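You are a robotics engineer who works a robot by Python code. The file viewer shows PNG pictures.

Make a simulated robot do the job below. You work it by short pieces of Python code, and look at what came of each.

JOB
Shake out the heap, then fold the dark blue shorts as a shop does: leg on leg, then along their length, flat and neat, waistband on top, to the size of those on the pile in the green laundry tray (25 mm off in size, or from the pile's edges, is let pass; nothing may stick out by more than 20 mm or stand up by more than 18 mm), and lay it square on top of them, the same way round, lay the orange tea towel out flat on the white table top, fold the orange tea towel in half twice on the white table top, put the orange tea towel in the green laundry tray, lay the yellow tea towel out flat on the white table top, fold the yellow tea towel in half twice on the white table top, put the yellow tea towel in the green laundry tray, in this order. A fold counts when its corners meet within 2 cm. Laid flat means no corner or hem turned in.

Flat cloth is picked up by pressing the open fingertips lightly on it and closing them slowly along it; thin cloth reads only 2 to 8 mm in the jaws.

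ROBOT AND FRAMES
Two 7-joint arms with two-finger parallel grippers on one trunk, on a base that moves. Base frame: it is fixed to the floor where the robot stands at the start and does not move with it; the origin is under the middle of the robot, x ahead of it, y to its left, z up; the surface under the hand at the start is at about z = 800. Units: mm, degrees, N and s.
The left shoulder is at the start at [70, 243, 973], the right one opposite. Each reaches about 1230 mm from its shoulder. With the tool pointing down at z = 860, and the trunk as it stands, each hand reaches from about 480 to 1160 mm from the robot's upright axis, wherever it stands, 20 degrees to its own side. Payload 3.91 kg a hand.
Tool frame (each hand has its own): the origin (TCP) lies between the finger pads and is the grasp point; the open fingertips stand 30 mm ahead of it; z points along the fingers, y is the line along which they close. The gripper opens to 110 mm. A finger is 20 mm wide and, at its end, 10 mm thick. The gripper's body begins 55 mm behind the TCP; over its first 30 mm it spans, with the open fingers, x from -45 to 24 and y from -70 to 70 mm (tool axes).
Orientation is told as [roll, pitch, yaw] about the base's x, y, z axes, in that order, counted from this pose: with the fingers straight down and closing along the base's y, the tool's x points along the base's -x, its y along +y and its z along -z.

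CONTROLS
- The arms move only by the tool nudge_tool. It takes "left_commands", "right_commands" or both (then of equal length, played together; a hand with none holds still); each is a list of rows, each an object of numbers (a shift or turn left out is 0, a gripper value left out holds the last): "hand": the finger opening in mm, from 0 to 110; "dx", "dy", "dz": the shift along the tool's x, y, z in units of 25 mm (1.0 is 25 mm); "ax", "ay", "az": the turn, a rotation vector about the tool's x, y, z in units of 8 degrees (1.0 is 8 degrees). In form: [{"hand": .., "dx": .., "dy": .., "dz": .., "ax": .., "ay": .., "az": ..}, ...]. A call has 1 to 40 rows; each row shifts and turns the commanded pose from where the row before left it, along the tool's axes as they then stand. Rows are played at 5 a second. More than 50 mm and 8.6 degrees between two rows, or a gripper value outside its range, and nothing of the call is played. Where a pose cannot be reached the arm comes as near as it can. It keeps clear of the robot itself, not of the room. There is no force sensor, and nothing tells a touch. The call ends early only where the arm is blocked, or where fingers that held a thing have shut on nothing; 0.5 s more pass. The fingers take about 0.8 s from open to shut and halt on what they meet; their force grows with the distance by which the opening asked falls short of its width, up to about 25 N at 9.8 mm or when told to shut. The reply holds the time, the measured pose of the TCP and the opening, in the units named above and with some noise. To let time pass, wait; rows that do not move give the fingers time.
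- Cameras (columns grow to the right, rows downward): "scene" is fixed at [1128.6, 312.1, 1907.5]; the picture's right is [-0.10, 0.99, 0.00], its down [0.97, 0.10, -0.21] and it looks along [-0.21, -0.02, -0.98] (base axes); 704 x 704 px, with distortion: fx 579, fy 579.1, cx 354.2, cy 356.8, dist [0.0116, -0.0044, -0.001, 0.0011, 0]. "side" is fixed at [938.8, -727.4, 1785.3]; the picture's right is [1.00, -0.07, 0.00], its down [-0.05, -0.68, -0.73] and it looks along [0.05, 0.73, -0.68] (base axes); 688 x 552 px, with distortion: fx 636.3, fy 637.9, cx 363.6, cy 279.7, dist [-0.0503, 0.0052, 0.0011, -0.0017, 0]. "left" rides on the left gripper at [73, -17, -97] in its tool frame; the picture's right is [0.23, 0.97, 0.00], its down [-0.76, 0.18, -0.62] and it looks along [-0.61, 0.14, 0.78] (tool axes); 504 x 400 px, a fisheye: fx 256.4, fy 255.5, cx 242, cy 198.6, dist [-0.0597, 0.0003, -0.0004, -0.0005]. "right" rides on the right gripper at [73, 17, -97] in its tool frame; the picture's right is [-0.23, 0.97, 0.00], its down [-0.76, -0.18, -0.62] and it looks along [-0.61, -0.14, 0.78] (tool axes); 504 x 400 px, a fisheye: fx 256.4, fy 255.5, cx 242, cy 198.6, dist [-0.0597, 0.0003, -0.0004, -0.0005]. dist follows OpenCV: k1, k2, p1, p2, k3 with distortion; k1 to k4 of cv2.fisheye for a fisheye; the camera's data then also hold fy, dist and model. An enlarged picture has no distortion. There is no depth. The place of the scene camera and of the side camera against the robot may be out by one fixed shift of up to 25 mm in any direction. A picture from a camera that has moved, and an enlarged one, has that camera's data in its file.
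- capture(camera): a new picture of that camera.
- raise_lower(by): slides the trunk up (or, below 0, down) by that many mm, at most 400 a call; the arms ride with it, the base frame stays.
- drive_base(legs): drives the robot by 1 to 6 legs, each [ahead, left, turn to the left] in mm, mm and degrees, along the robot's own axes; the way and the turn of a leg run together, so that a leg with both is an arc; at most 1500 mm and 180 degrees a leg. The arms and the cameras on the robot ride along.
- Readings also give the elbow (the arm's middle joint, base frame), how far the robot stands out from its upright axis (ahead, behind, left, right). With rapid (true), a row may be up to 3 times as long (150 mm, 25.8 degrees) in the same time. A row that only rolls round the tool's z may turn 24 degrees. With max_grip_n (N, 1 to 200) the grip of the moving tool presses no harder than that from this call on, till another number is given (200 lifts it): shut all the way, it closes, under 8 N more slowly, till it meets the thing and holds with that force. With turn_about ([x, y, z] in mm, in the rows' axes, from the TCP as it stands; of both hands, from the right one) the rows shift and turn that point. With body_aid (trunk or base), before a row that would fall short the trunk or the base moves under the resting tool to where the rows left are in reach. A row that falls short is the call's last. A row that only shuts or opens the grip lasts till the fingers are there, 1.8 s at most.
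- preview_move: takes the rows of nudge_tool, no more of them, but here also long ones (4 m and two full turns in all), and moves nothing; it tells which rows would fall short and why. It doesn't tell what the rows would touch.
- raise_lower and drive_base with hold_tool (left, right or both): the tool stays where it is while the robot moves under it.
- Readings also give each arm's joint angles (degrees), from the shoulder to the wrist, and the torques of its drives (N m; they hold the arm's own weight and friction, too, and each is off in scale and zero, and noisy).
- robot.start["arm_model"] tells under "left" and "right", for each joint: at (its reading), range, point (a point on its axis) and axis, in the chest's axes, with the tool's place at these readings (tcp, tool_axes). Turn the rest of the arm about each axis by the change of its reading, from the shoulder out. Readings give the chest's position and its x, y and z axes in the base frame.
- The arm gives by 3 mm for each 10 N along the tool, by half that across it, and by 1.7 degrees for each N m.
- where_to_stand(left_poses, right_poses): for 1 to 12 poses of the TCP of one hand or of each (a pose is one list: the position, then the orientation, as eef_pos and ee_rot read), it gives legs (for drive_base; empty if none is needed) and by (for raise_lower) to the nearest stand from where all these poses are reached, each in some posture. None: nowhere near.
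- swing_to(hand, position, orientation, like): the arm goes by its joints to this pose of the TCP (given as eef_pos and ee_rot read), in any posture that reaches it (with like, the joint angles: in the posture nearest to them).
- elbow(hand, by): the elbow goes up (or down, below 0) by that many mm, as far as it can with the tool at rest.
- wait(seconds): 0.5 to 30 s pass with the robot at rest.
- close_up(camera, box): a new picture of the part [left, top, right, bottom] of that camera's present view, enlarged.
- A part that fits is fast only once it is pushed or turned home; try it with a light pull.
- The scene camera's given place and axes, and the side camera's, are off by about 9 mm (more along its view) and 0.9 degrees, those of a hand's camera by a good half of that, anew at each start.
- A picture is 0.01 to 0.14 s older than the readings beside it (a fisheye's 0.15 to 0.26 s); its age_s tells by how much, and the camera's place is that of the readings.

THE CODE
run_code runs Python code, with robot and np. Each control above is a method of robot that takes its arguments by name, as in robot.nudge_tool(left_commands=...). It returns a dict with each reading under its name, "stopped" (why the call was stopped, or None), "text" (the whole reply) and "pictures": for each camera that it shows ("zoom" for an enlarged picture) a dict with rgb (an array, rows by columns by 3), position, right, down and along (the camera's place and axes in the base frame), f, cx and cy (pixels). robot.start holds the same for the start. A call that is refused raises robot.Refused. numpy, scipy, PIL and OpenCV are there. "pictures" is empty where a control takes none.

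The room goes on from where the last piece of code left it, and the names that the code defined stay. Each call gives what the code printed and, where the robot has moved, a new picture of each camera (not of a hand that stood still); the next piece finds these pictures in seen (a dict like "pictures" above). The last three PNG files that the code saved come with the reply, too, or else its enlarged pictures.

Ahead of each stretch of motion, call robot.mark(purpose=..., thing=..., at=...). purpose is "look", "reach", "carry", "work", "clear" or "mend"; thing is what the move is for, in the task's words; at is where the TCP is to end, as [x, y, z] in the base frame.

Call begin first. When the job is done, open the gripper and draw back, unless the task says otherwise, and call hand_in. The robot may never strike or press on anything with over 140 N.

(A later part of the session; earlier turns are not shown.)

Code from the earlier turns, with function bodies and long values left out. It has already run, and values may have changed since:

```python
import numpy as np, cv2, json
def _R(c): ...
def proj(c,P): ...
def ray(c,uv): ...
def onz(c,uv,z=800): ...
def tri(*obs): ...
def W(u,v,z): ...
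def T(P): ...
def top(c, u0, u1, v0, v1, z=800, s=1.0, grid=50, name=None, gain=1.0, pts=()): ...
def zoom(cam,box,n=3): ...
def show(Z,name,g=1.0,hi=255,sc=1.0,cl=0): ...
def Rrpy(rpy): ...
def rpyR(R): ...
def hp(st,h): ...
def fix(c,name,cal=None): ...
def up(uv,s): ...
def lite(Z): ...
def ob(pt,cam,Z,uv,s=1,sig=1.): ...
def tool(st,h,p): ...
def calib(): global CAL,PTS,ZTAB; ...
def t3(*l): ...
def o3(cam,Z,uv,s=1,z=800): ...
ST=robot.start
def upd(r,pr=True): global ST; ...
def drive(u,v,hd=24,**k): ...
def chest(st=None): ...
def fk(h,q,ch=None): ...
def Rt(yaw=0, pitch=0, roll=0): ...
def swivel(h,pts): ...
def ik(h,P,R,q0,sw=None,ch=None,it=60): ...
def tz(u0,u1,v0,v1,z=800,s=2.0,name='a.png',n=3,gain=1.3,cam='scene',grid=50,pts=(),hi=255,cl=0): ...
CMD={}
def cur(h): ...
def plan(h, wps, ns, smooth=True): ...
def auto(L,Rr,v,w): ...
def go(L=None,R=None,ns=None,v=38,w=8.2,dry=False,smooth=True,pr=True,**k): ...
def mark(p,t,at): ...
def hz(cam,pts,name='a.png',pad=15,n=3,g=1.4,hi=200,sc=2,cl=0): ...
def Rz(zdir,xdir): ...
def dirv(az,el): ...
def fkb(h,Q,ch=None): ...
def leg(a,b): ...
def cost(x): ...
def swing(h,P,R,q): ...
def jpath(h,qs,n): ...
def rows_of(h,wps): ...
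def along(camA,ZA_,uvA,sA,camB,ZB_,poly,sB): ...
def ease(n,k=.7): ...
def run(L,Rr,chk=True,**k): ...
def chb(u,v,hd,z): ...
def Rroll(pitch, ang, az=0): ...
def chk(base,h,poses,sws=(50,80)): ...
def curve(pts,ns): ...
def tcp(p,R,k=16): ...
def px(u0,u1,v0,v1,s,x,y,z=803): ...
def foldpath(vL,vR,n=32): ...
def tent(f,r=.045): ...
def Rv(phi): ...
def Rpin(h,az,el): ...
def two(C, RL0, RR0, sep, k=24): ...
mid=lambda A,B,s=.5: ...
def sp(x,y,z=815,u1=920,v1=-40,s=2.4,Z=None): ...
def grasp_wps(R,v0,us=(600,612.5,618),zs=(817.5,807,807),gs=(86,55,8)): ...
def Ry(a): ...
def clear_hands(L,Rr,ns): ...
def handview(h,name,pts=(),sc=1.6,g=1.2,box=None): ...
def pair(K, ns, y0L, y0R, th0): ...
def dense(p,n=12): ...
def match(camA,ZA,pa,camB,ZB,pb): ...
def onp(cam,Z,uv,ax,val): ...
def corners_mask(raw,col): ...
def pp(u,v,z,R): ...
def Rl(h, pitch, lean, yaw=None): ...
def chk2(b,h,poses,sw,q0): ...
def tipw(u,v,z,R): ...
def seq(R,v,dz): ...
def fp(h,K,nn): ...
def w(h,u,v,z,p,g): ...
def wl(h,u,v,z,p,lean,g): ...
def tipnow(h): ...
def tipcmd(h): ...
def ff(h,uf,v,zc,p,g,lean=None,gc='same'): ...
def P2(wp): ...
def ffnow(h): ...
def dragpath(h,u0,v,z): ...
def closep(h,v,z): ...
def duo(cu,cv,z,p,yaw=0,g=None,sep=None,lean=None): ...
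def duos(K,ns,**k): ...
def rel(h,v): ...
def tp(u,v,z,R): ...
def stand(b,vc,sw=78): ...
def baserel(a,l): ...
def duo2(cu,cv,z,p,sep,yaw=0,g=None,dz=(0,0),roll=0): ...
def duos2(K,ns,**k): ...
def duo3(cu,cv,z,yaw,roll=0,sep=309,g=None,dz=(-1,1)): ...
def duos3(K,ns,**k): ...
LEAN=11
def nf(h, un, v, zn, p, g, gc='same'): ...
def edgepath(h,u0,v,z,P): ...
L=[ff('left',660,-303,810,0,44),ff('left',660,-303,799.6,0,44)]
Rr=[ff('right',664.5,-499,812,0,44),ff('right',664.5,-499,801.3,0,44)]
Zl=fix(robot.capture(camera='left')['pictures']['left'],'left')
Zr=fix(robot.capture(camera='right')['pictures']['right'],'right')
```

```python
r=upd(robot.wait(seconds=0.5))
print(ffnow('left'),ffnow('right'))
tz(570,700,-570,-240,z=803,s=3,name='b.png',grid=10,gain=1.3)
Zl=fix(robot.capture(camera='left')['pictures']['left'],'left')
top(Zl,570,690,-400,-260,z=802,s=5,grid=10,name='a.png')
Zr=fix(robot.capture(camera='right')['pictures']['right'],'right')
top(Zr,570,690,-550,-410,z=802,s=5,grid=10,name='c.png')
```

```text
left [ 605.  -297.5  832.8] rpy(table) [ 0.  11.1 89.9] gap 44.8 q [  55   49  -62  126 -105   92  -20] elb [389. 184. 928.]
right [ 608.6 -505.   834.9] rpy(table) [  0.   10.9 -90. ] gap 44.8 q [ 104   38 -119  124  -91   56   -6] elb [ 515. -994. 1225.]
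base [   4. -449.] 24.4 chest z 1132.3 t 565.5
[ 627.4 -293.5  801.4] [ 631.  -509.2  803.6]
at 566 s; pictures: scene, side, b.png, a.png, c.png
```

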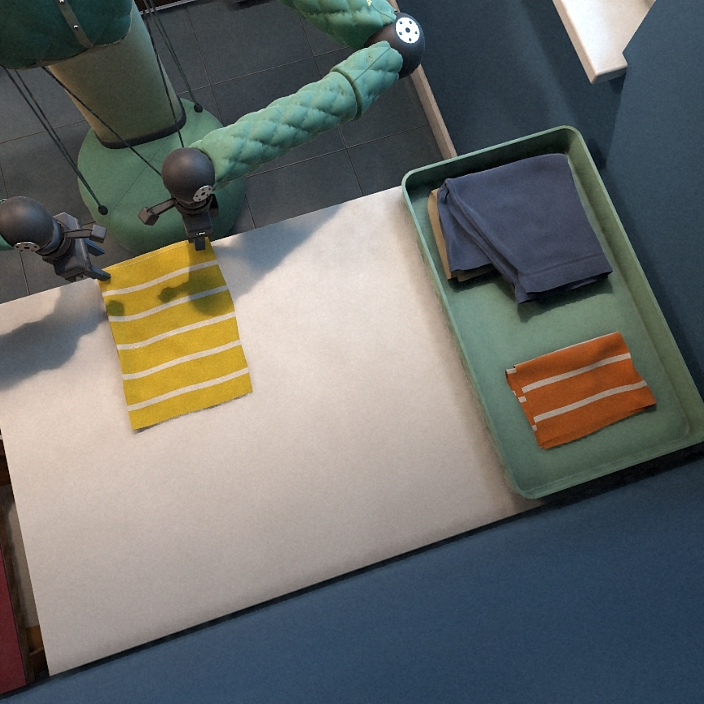

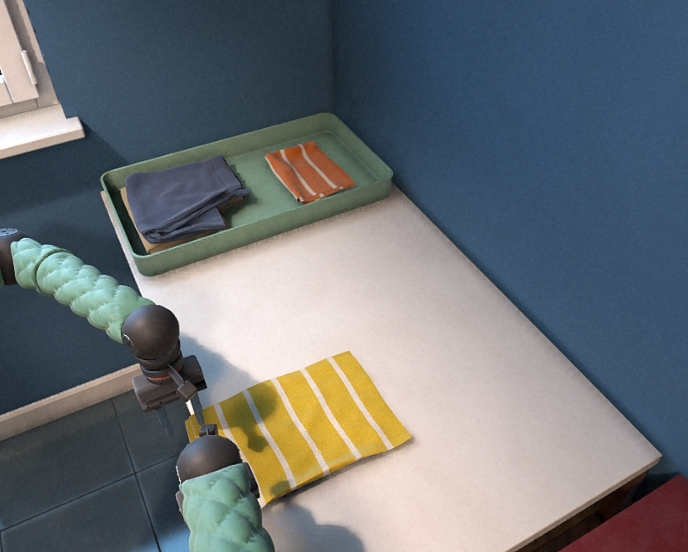

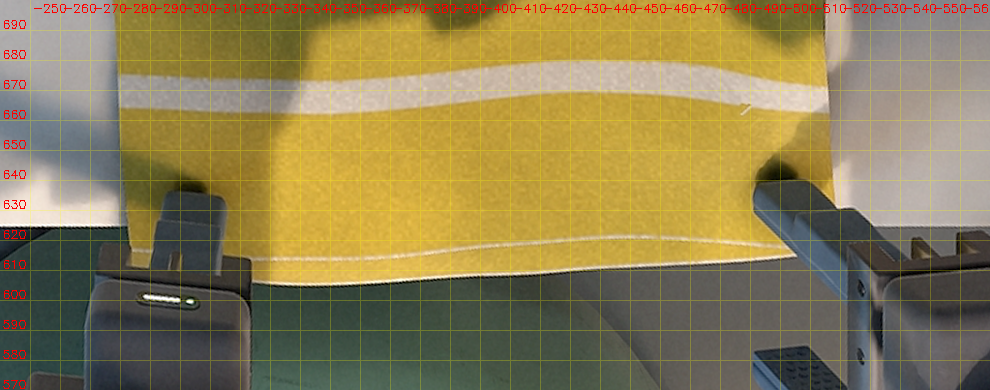

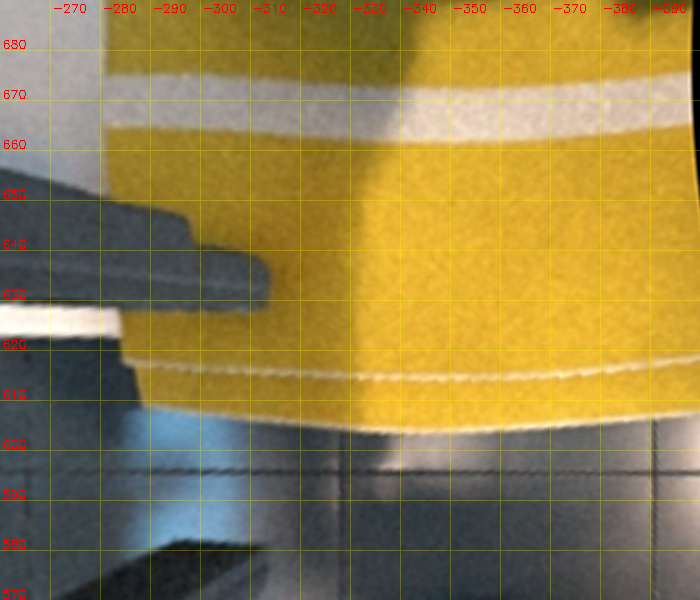

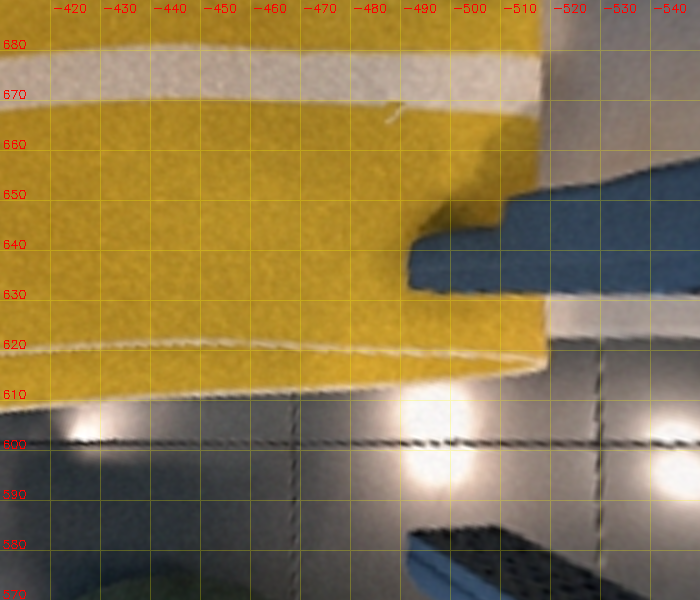

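```python
def redraw(h,u0,u1,v,z):
    K=curve([(u0,z+2,0),((u0+u1)/2,z+7,6),(u1,z+3,13),(u1,z,18),(u1-1,z,22),(626,z,42),(625.5,z,48)],[1,1,1,1,3,2])
    return [ff(h,u,v,zz,p,44) for u,zz,p in K]
L=redraw('left',627.4,637,-303,799.3); Rr=redraw('right',631,641.5,-499,801.2)
mark('mend','yellow tea towel',(590,-400,808))
r=run(L,Rr)
print(ffnow('left'),ffnow('right'))
tz(570,980,-570,-240,z=803,s=2.4,name='b.png',grid=10,gain=1.3)
Zl=fix(zoom('left',[150,60,370,240]),'left'); show(Zl,'a.png',1.3,255,1.6)
Zr=fix(zoom('right',[130,60,350,240]),'right'); show(Zr,'c.png',1.3,255,1.6)
```

```text
left max row 7.9 7.7
right max row 9.7 7.7
left [ 588.  -296.8  805.7] rpy(table) [-47.2   7.7  81.9] gap 45.1 q [  45   55  -71  140 -164   75  -12] elb [316. 221. 904.]
right [ 586.8 -504.4  806.5] rpy(table) [ 48.7   7.5 -81.9] gap 44.8 q [ 100   33 -131  138 -165   74   35] elb [ 543. -959. 1193.]
base [   4. -449.] 24.4 chest z 1133.3 t 568.0
[ 626.3 -292.8  800.6] [ 625.1 -508.5  802.2]
at 568 s; pictures: scene, right, left, side, b.png, a.png, c.png
```

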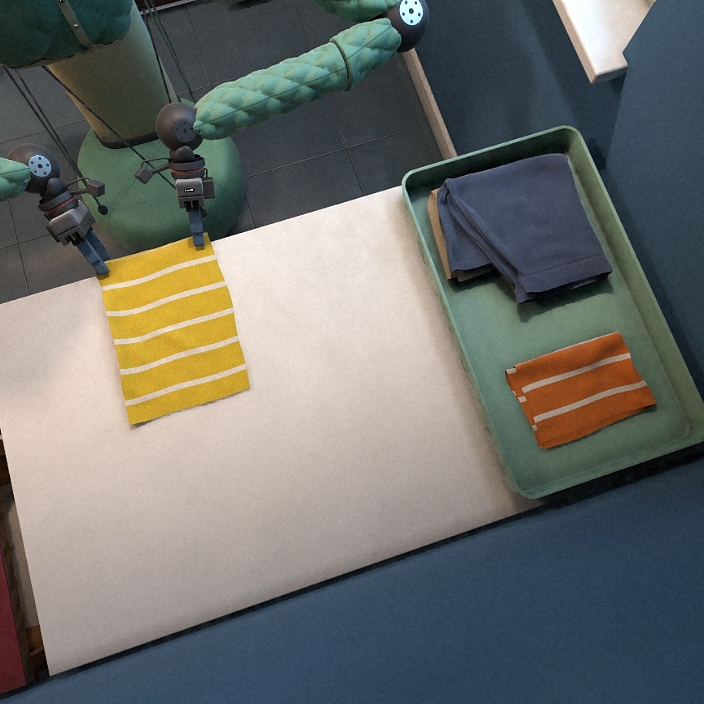

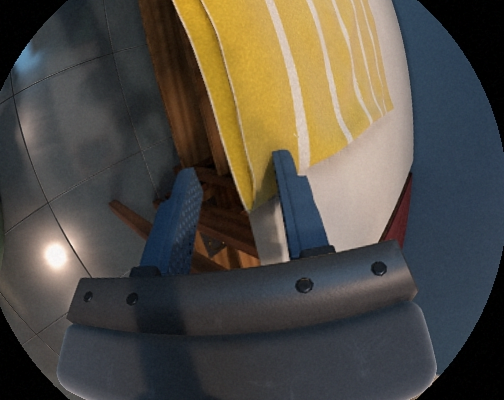

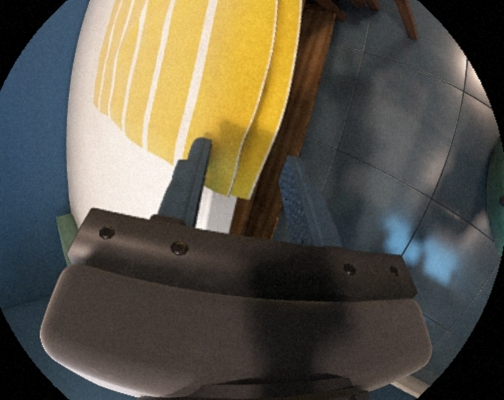

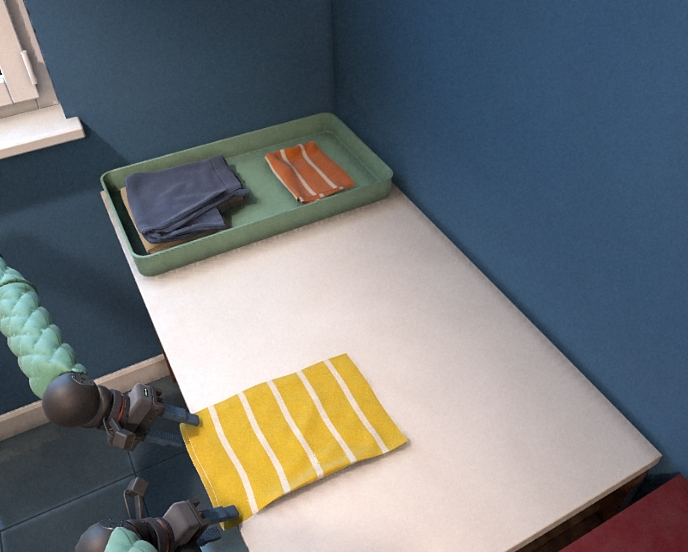

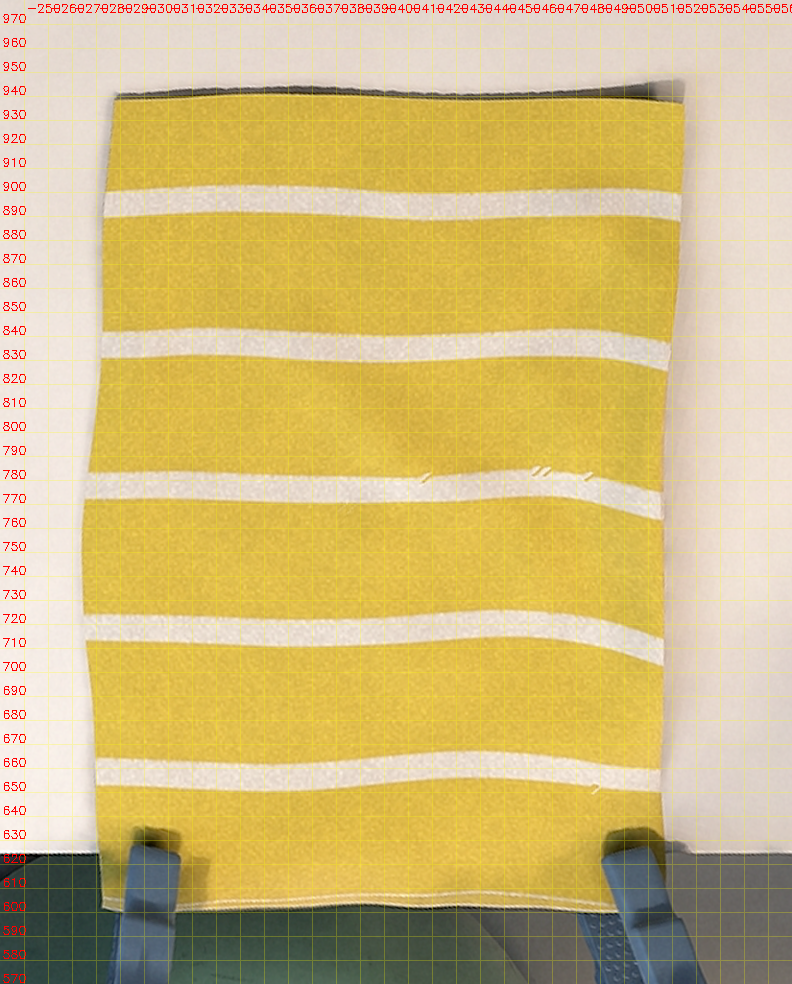

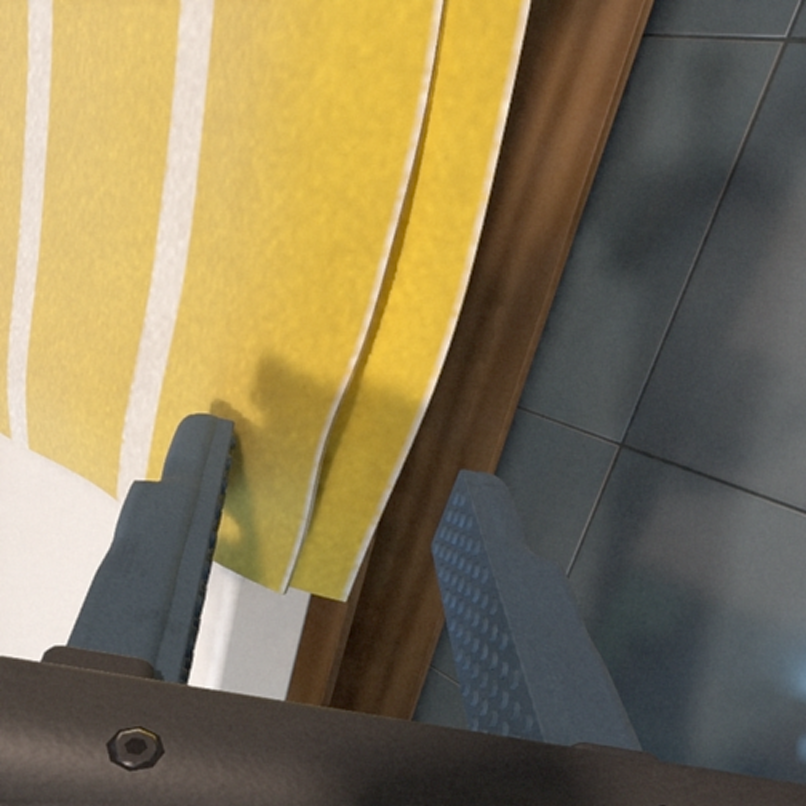

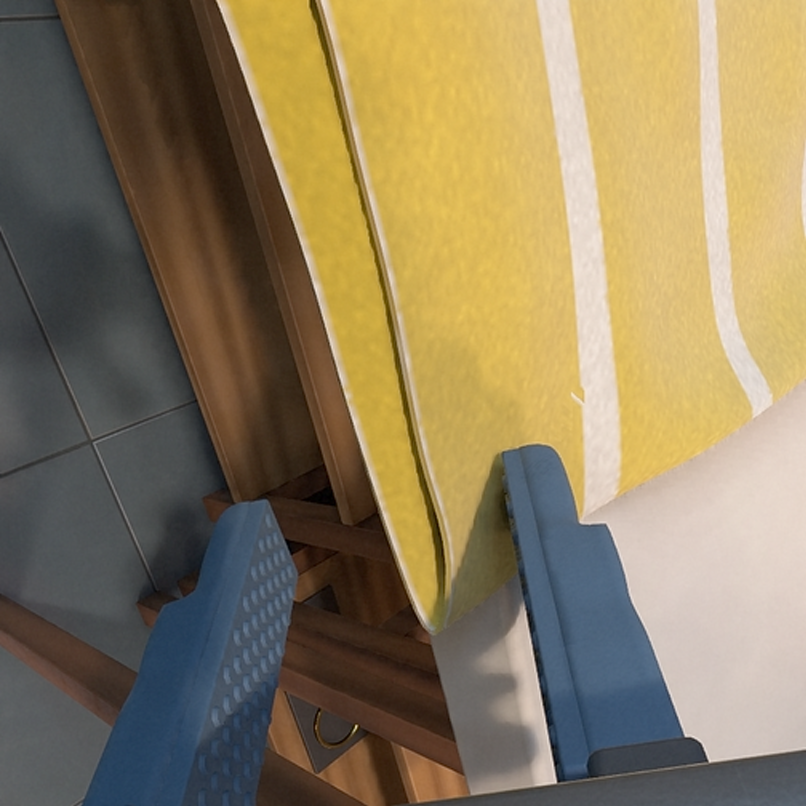

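```python
print(T(onp(Zl,np.array([400,460])/1.6,1,-303)) if False else '')
def scoop(h,v,dz):
    P=[(600,772.5,45),(607,774.5,45),(612,777,44),(613.5,781,38),(613.5,786,31),(614.5,792,23),(616.5,797.5,14),(619,801.5,7),(619.5,802.3,3)]
    W_=[nf(h,u,v,z+dz,47,g) for u,z,g in P]
    W_[-1]=(W_[-1][0],W_[-1][1],0)
    return W_
mark('reach','yellow tea towel',(598,-400,823))
r=run(scoop('left',-303,-1),scoop('right',-499,0))
print(tipnow('left'),tipnow('right'))
tz(570,980,-570,-240,z=803,s=2.4,name='b.png',grid=20,gain=1.3)
Zl=fix(zoom('left',[170,80,330,230]),'left'); show(Zl,'a.png',1.3,255,1.6)
Zr=fix(zoom('right',[150,90,310,240]),'right'); show(Zr,'c.png',1.3,255,1.6)
```

```text
left max row 7.5 1.0
right max row 7.3 1.0
left [ 599.5 -296.6  823.4] rpy(table) [-46.3   7.7  82. ] gap 11.5 q [  47   55  -70  140 -160   76  -14] elb [326. 219. 912.]
right [ 598.7 -504.6  825.9] rpy(table) [ 48.    7.7 -82. ] gap 3.0 q [ 100   36 -127  138 -161   73   30] elb [ 532. -979. 1187.]
base [   4. -449.] 24.4 chest z 1132.2 t 570.4
[ 620.6 -302.3  802.9] [ 620.4 -498.8  806. ]
at 570 s; pictures: scene, right, left, side, b.png, a.png, c.png
```

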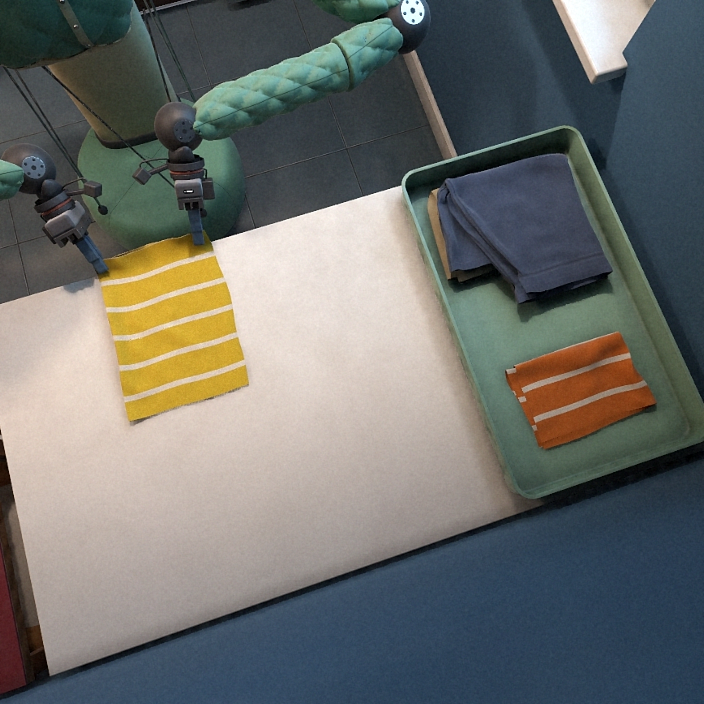

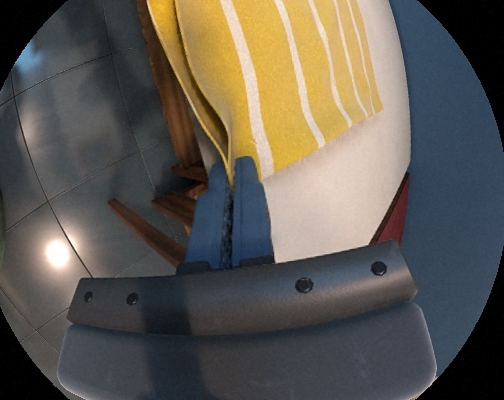

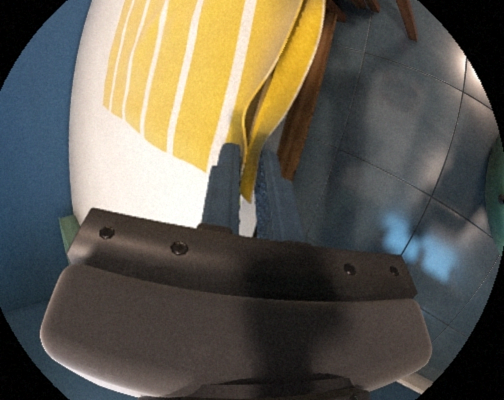

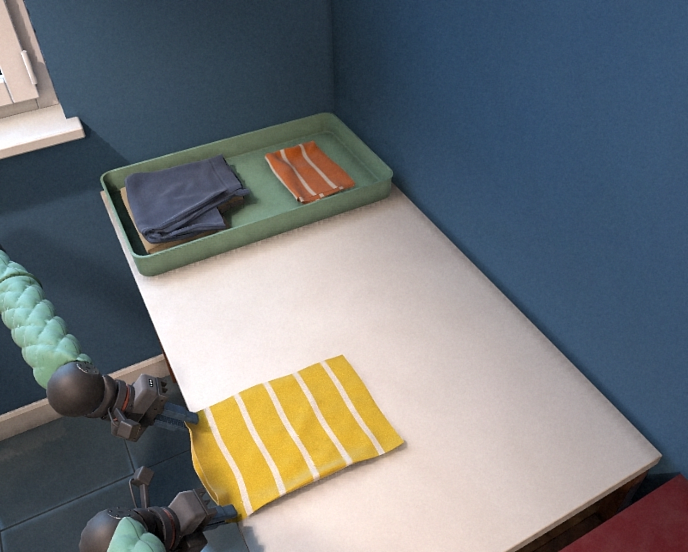

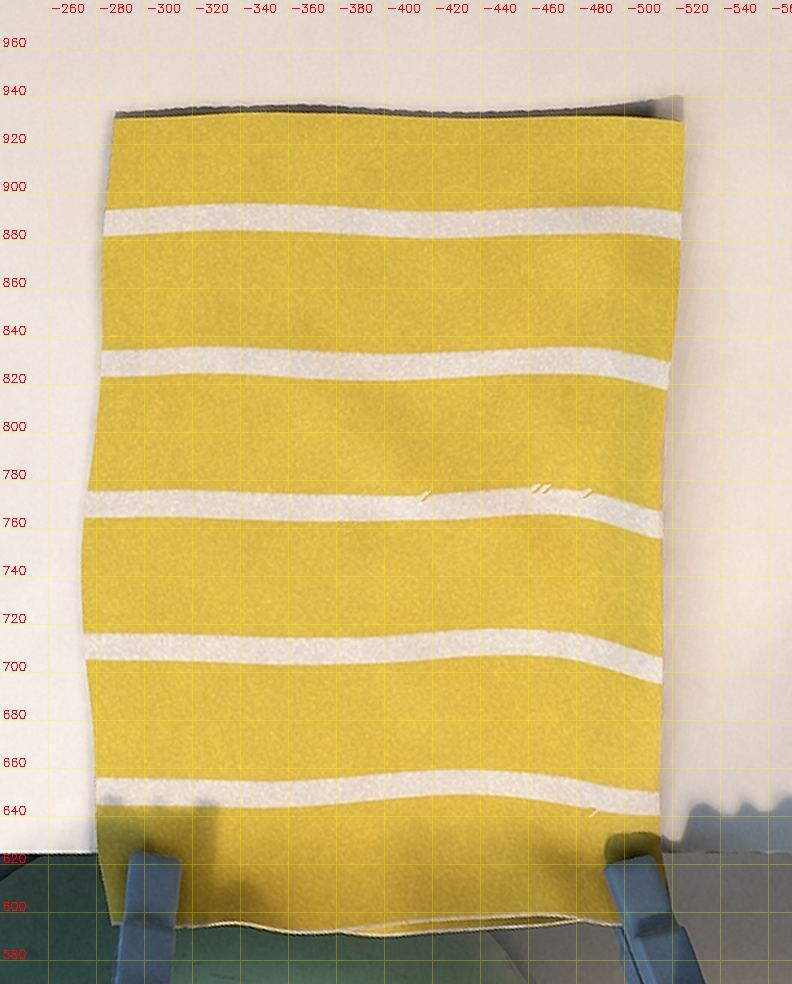

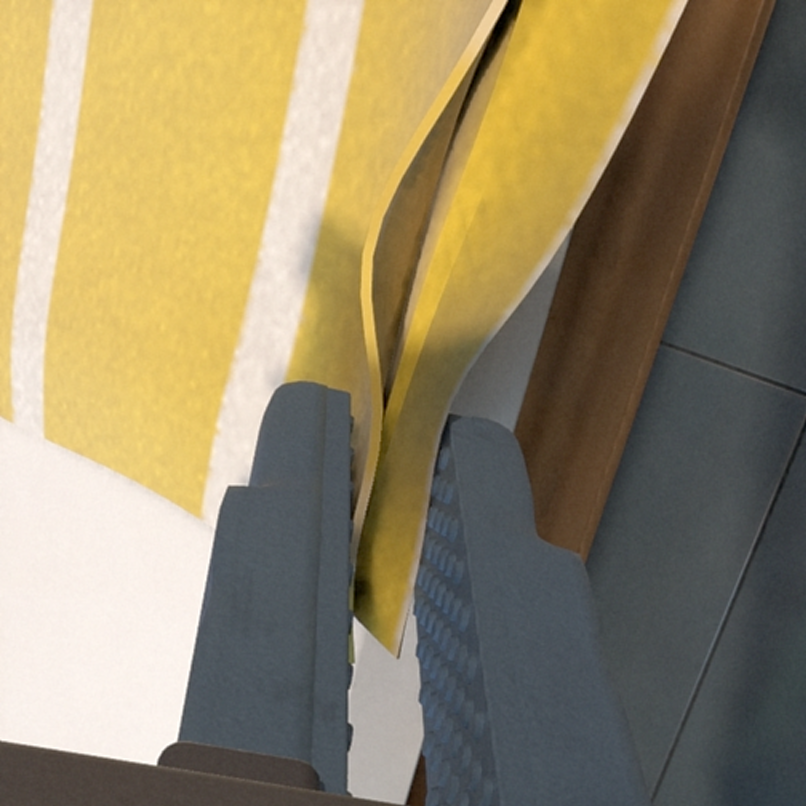

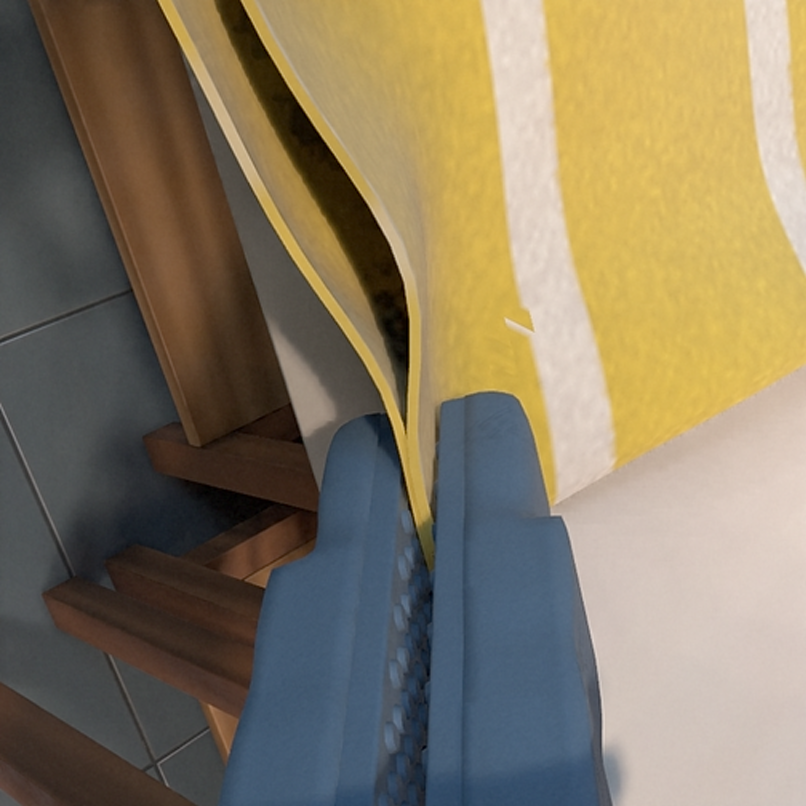

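```python
d=np.array([np.sin(np.radians(47)),-np.cos(np.radians(47))])
def nfl(s,g,k,gc='same'):
    n=np.array([np.cos(np.radians(47)),np.sin(np.radians(47))]); p=np.array([616.6,798.2])-d*s+n*k
    return nf('left',p[0],-303,p[1],47,g,gc)
L=[nfl(0,15,0),nfl(0,20,0),nfl(3,20,1),nfl(6,18,2),nfl(8.5,13,3.5),nfl(8.5,7,4.5),nfl(8.5,3,4.5,0)]
mark('mend','yellow tea towel',(593,-297,829))
r=run(L,None)
print(tipnow('left'),tipnow('right'))
tz(570,980,-570,-240,z=803,s=2.4,name='b.png',grid=20,gain=1.3)
Zl=fix(zoom('left',[170,80,330,230]),'left'); show(Zl,'a.png',1.3,255,1.6)
```

```text
left max row 3.2 0.0
left [ 593.7 -297.1  830.1] rpy(table) [-46.3   7.4  82. ] gap 3.3 q [  47   55  -70  141 -160   77  -14] elb [328. 220. 914.]
right [ 598.6 -504.3  825.9] rpy(table) [ 48.    7.6 -82.1] gap 3.0 q [ 100   36 -127  138 -161   73   30] elb [ 532. -979. 1187.]
base [   4. -449.] 24.4 chest z 1132.1 t 572.2
[ 614.8 -302.7  809.5] [ 620.4 -498.6  806. ]
at 572 s; pictures: scene, left, side, b.png, a.png
```

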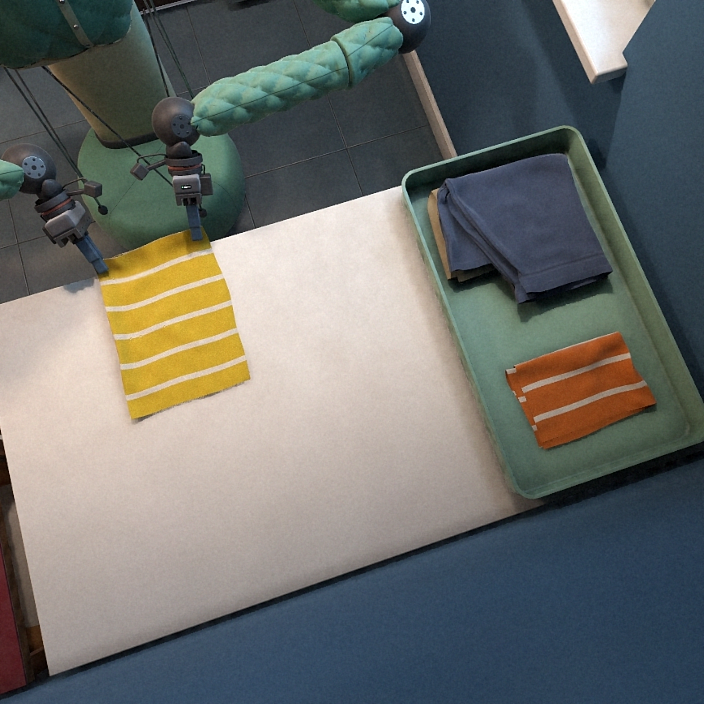

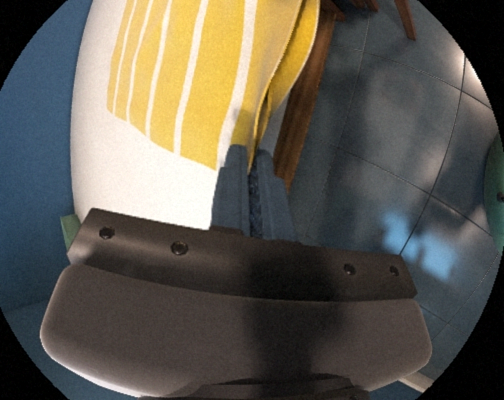

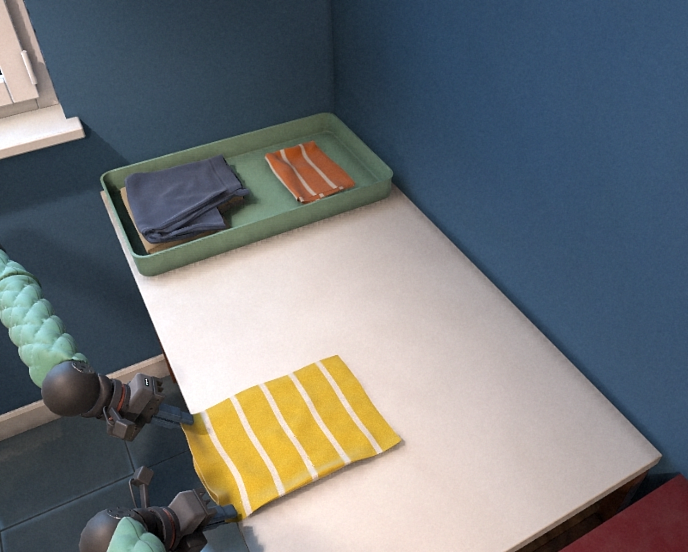

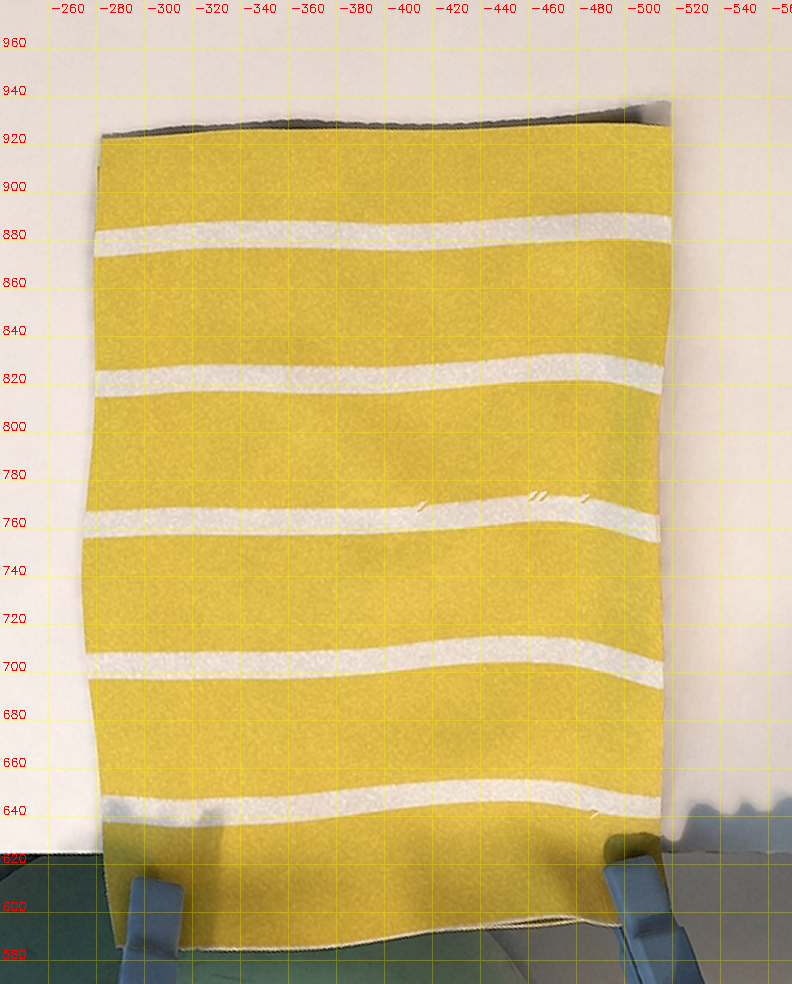

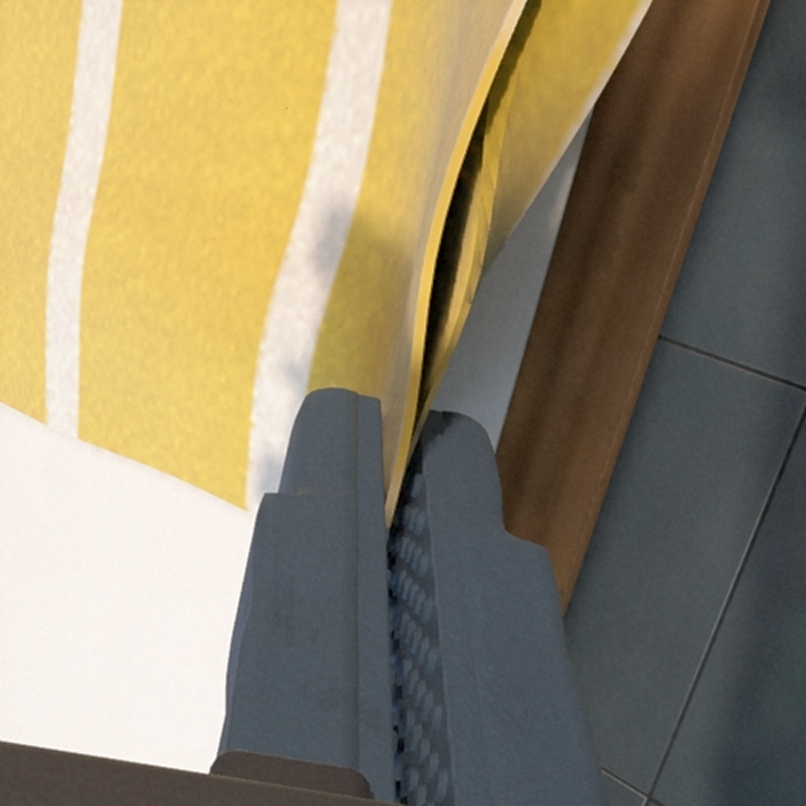

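```python
Zl=fix(zoom('left',[225,90,315,190]),'left'); show(Zl,'a.png',1.3,255,1.8)
S0=fix(robot.capture(camera='side')['pictures']['side'],'side')
p=np.ravel(proj(S0,W(600,-325,815)))
Zs=fix(zoom('side',[int(p[0]-30),int(p[1]-28),int(p[0]+30),int(p[1]+32)]),'side'); show(Zs,'b.png',1.2,255,1.5)
Zl2=fix(zoom('left',[200,0,370,170]),'left'); show(Zl2,'c.png',1.3,255,1.8)
```

```text
at 572 s; pictures: a.png, b.png, c.png
```

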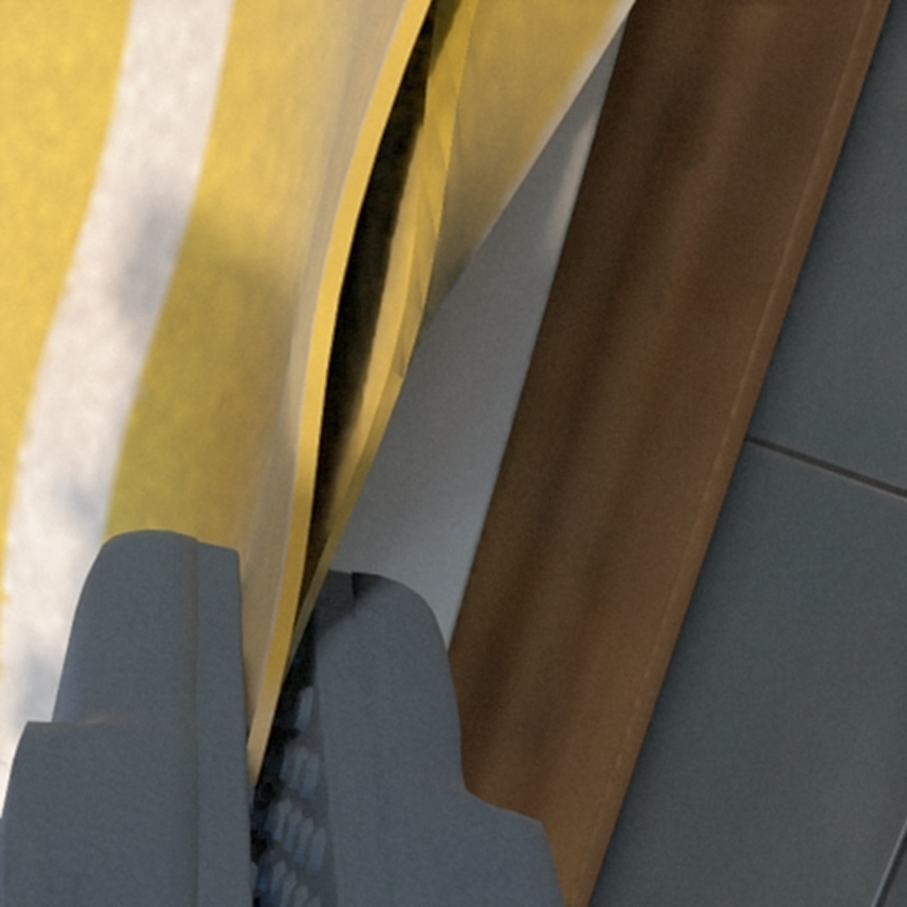

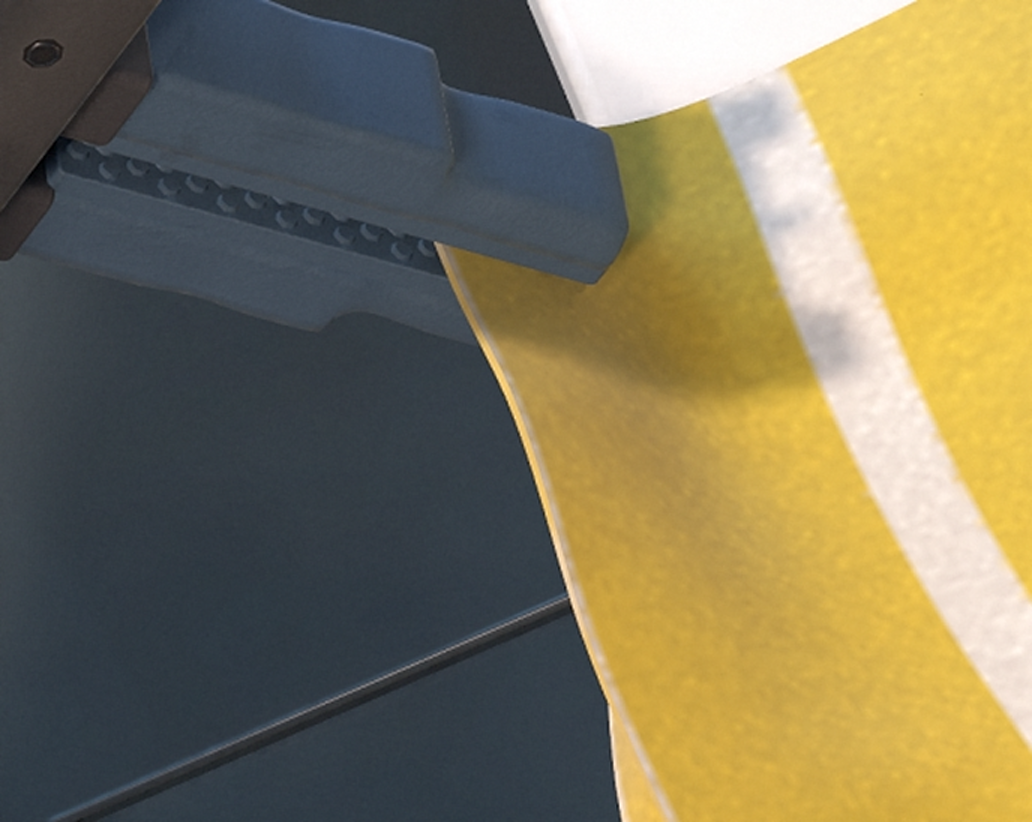

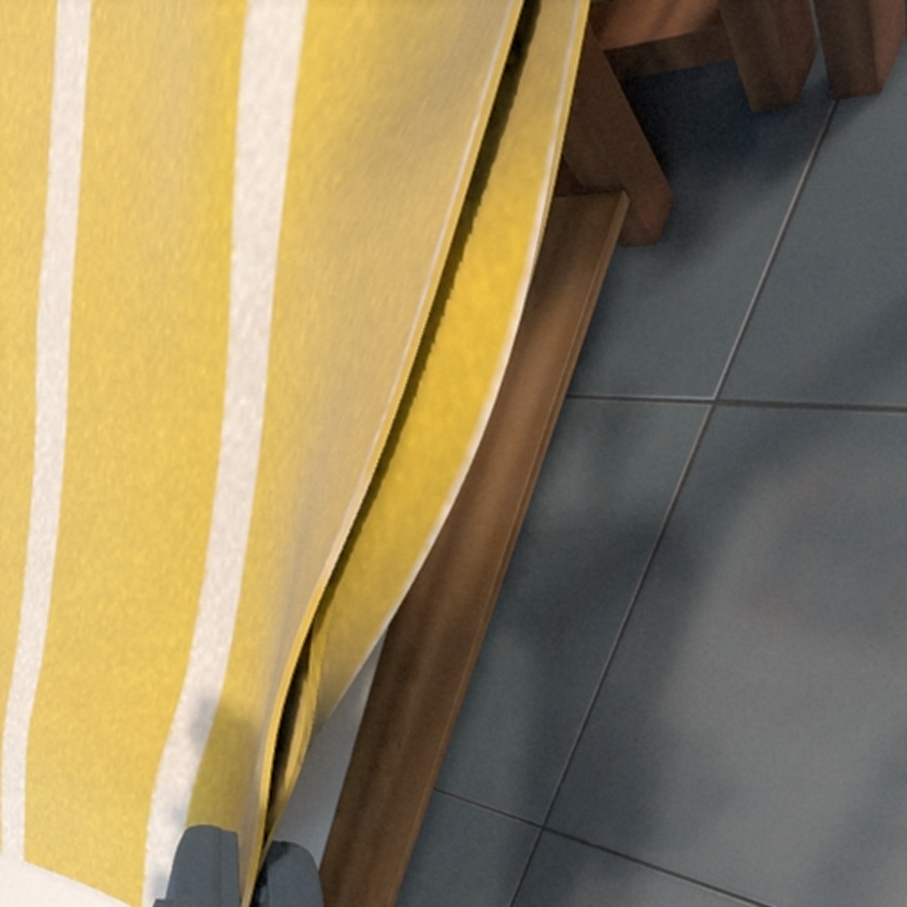

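```python
tl=tipcmd('left'); tr=tipcmd('right'); print(tl,tr)
KL=[(tl[0],tl[2],47,-303),(632,858,32,-302.5),(686,912,10,-302),(746,930,-4,-301),(811,892,-11,-300),(860,845,-10,-299.5),(880,826,-6,-299.5)]
KR=[(tr[0],tr[2],47,-499),(636,858,32,-498.5),(690,912,10,-498),(750,930,-4,-497),(815,892,-11,-496),(864,846,-10,-495.5),(884,828,-6,-495.5)]
nn=[4,4,4,4,4,3]
def fp2(h,K,nn): return [wl(h,u,v,z,p,LEAN,None) for u,z,p,v in curve(K,nn)]
mark('work','yellow tea towel',(900,-398,835))
r=run(fp2('left',KL,nn),fp2('right',KR,nn))
print(tipnow('left'),tipnow('right'))
tz(720,980,-570,-240,z=803,s=2.8,name='b.png',grid=10,gain=1.3)
Zl=fix(robot.capture(camera='left')['pictures']['left'],'left')
top(Zl,840,960,-380,-250,z=802,s=5,grid=10,name='a.png')
Zr=fix(robot.capture(camera='right')['pictures']['right'],'right')
top(Zr,840,960,-550,-420,z=803,s=5,grid=10,name='c.png')
```

```text
[ 614.5 -303.   808.4] [ 620.5 -499.   803.4]
left max row 23.8 5.9
right max row 23.9 5.9
left [ 884.8 -293.6  850.9] rpy(table) [ 7.3 10.9 91.1] gap 3.3 q [ 71  33 -69  83 -95  95 -44] elb [519.  67. 990.]
right [ 886.8 -501.   858.3] rpy(table) [ -6.1  10.7 -91.1] gap 3.0 q [ 100   26 -116   82  -65   66  -42] elb [ 573. -890. 1209.]
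base [   4. -449.] 24.4 chest z 1132.6 t 577.3
[ 881.  -299.3  821.7] [ 883.7 -495.4  829. ]
at 577 s; pictures: scene, right, left, side, b.png, a.png, c.png
```

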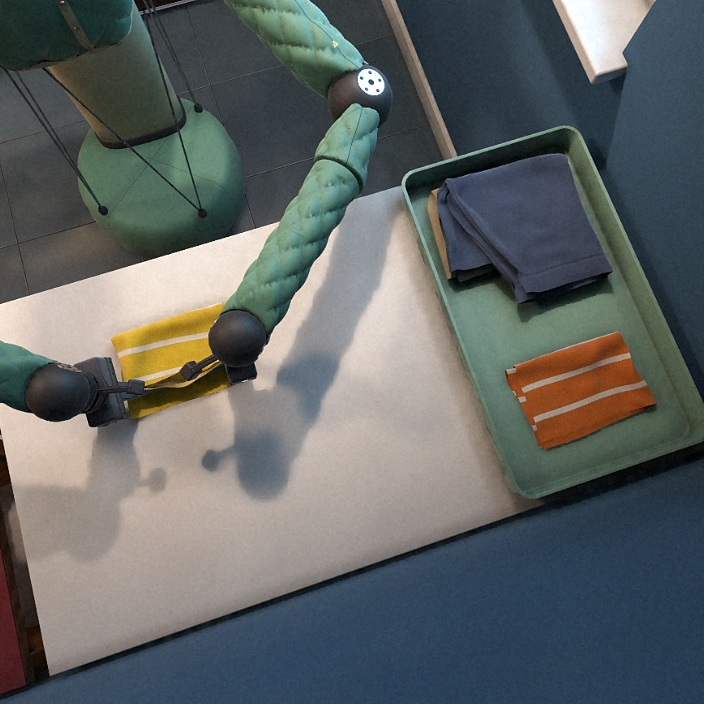

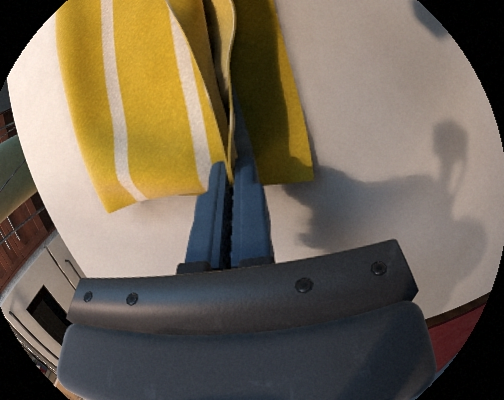

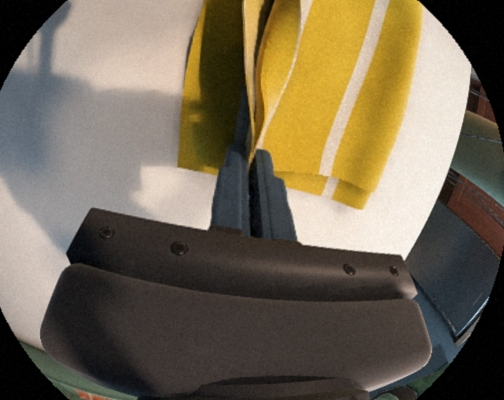

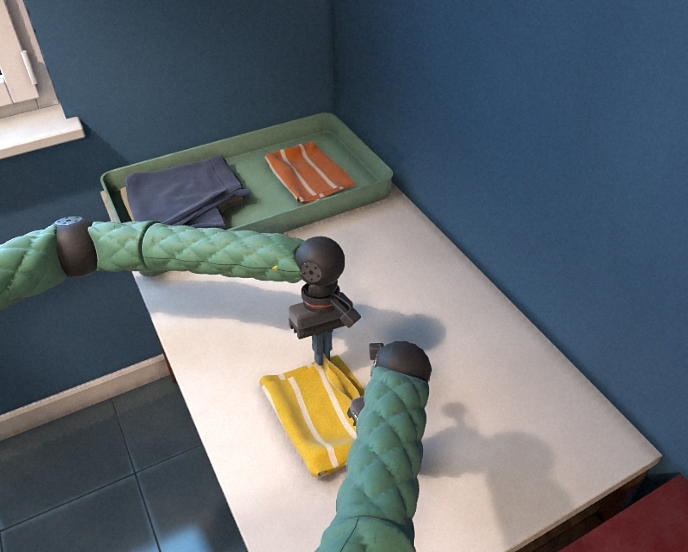

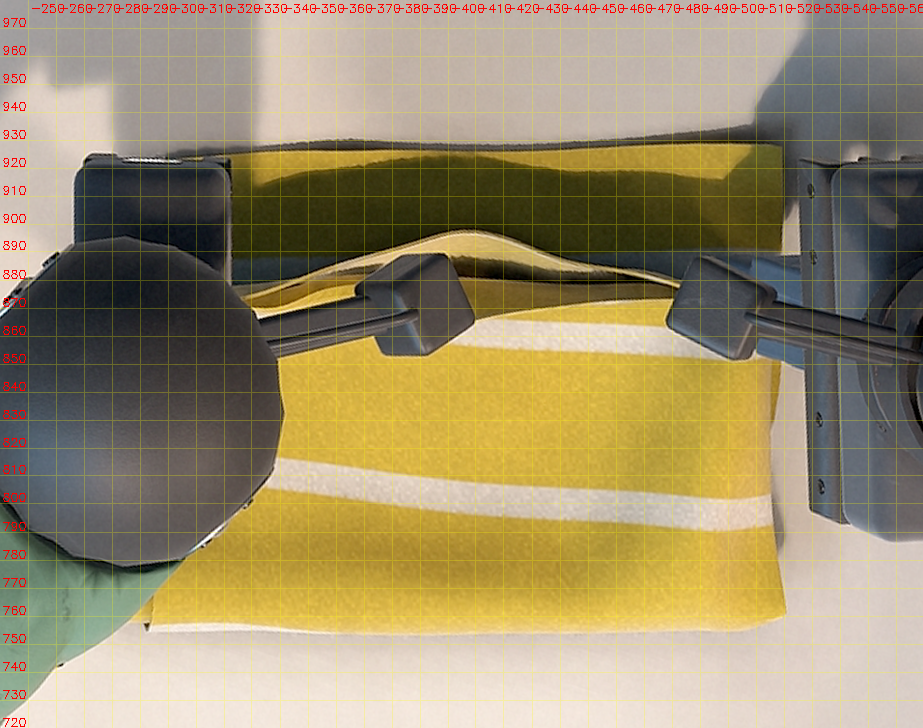

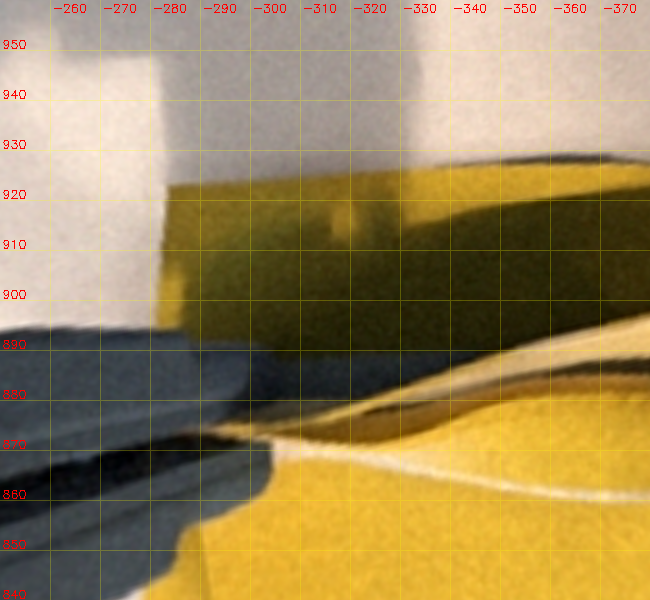

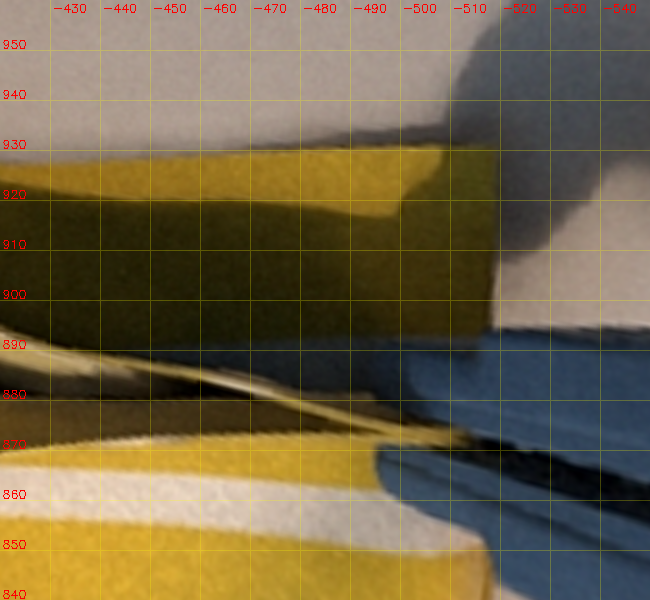

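```python
CMD.clear()
L=[ff('left',896,-299.3,810,-2,3,gc=0),ff('left',900.5,-299.3,802,0,3,gc=0)]
Rr=[ff('right',900,-495.4,814,-2,3,gc=0),ff('right',905,-495.4,803.6,0,3,gc=0)]
r=go(L,Rr,ns=[2,3])
print(ffnow('left'),ffnow('right'))
tz(720,980,-570,-240,z=803,s=2.8,name='b.png',grid=10,gain=1.3)
Zl=fix(zoom('left',[150,40,370,240]),'left'); show(Zl,'a.png',1.4,255,1.6)
Zr=fix(zoom('right',[130,40,350,240]),'right'); show(Zr,'c.png',1.4,255,1.6)
Zl2=fix(robot.capture(camera='left')['pictures']['left'],'left')
```

```text
left [ 898.1 -293.2  837.2] rpy(table) [ 0.2 11.2 90.1] gap 3.7 q [  70   34  -69   84 -100   89  -44] elb [514.  71. 983.]
right [ 903.1 -501.3  838.7] rpy(table) [  0.   11.6 -90.2] gap 3.0 q [ 100   25 -117   82  -69   60  -41] elb [ 576. -888. 1204.]
base [   4. -449.] 24.4 chest z 1132.5 t 578.8
[ 899.8 -289.2  805.8] [ 904.5 -505.1  807.3]
at 579 s; pictures: scene, right, left, side, b.png, a.png, c.png
```

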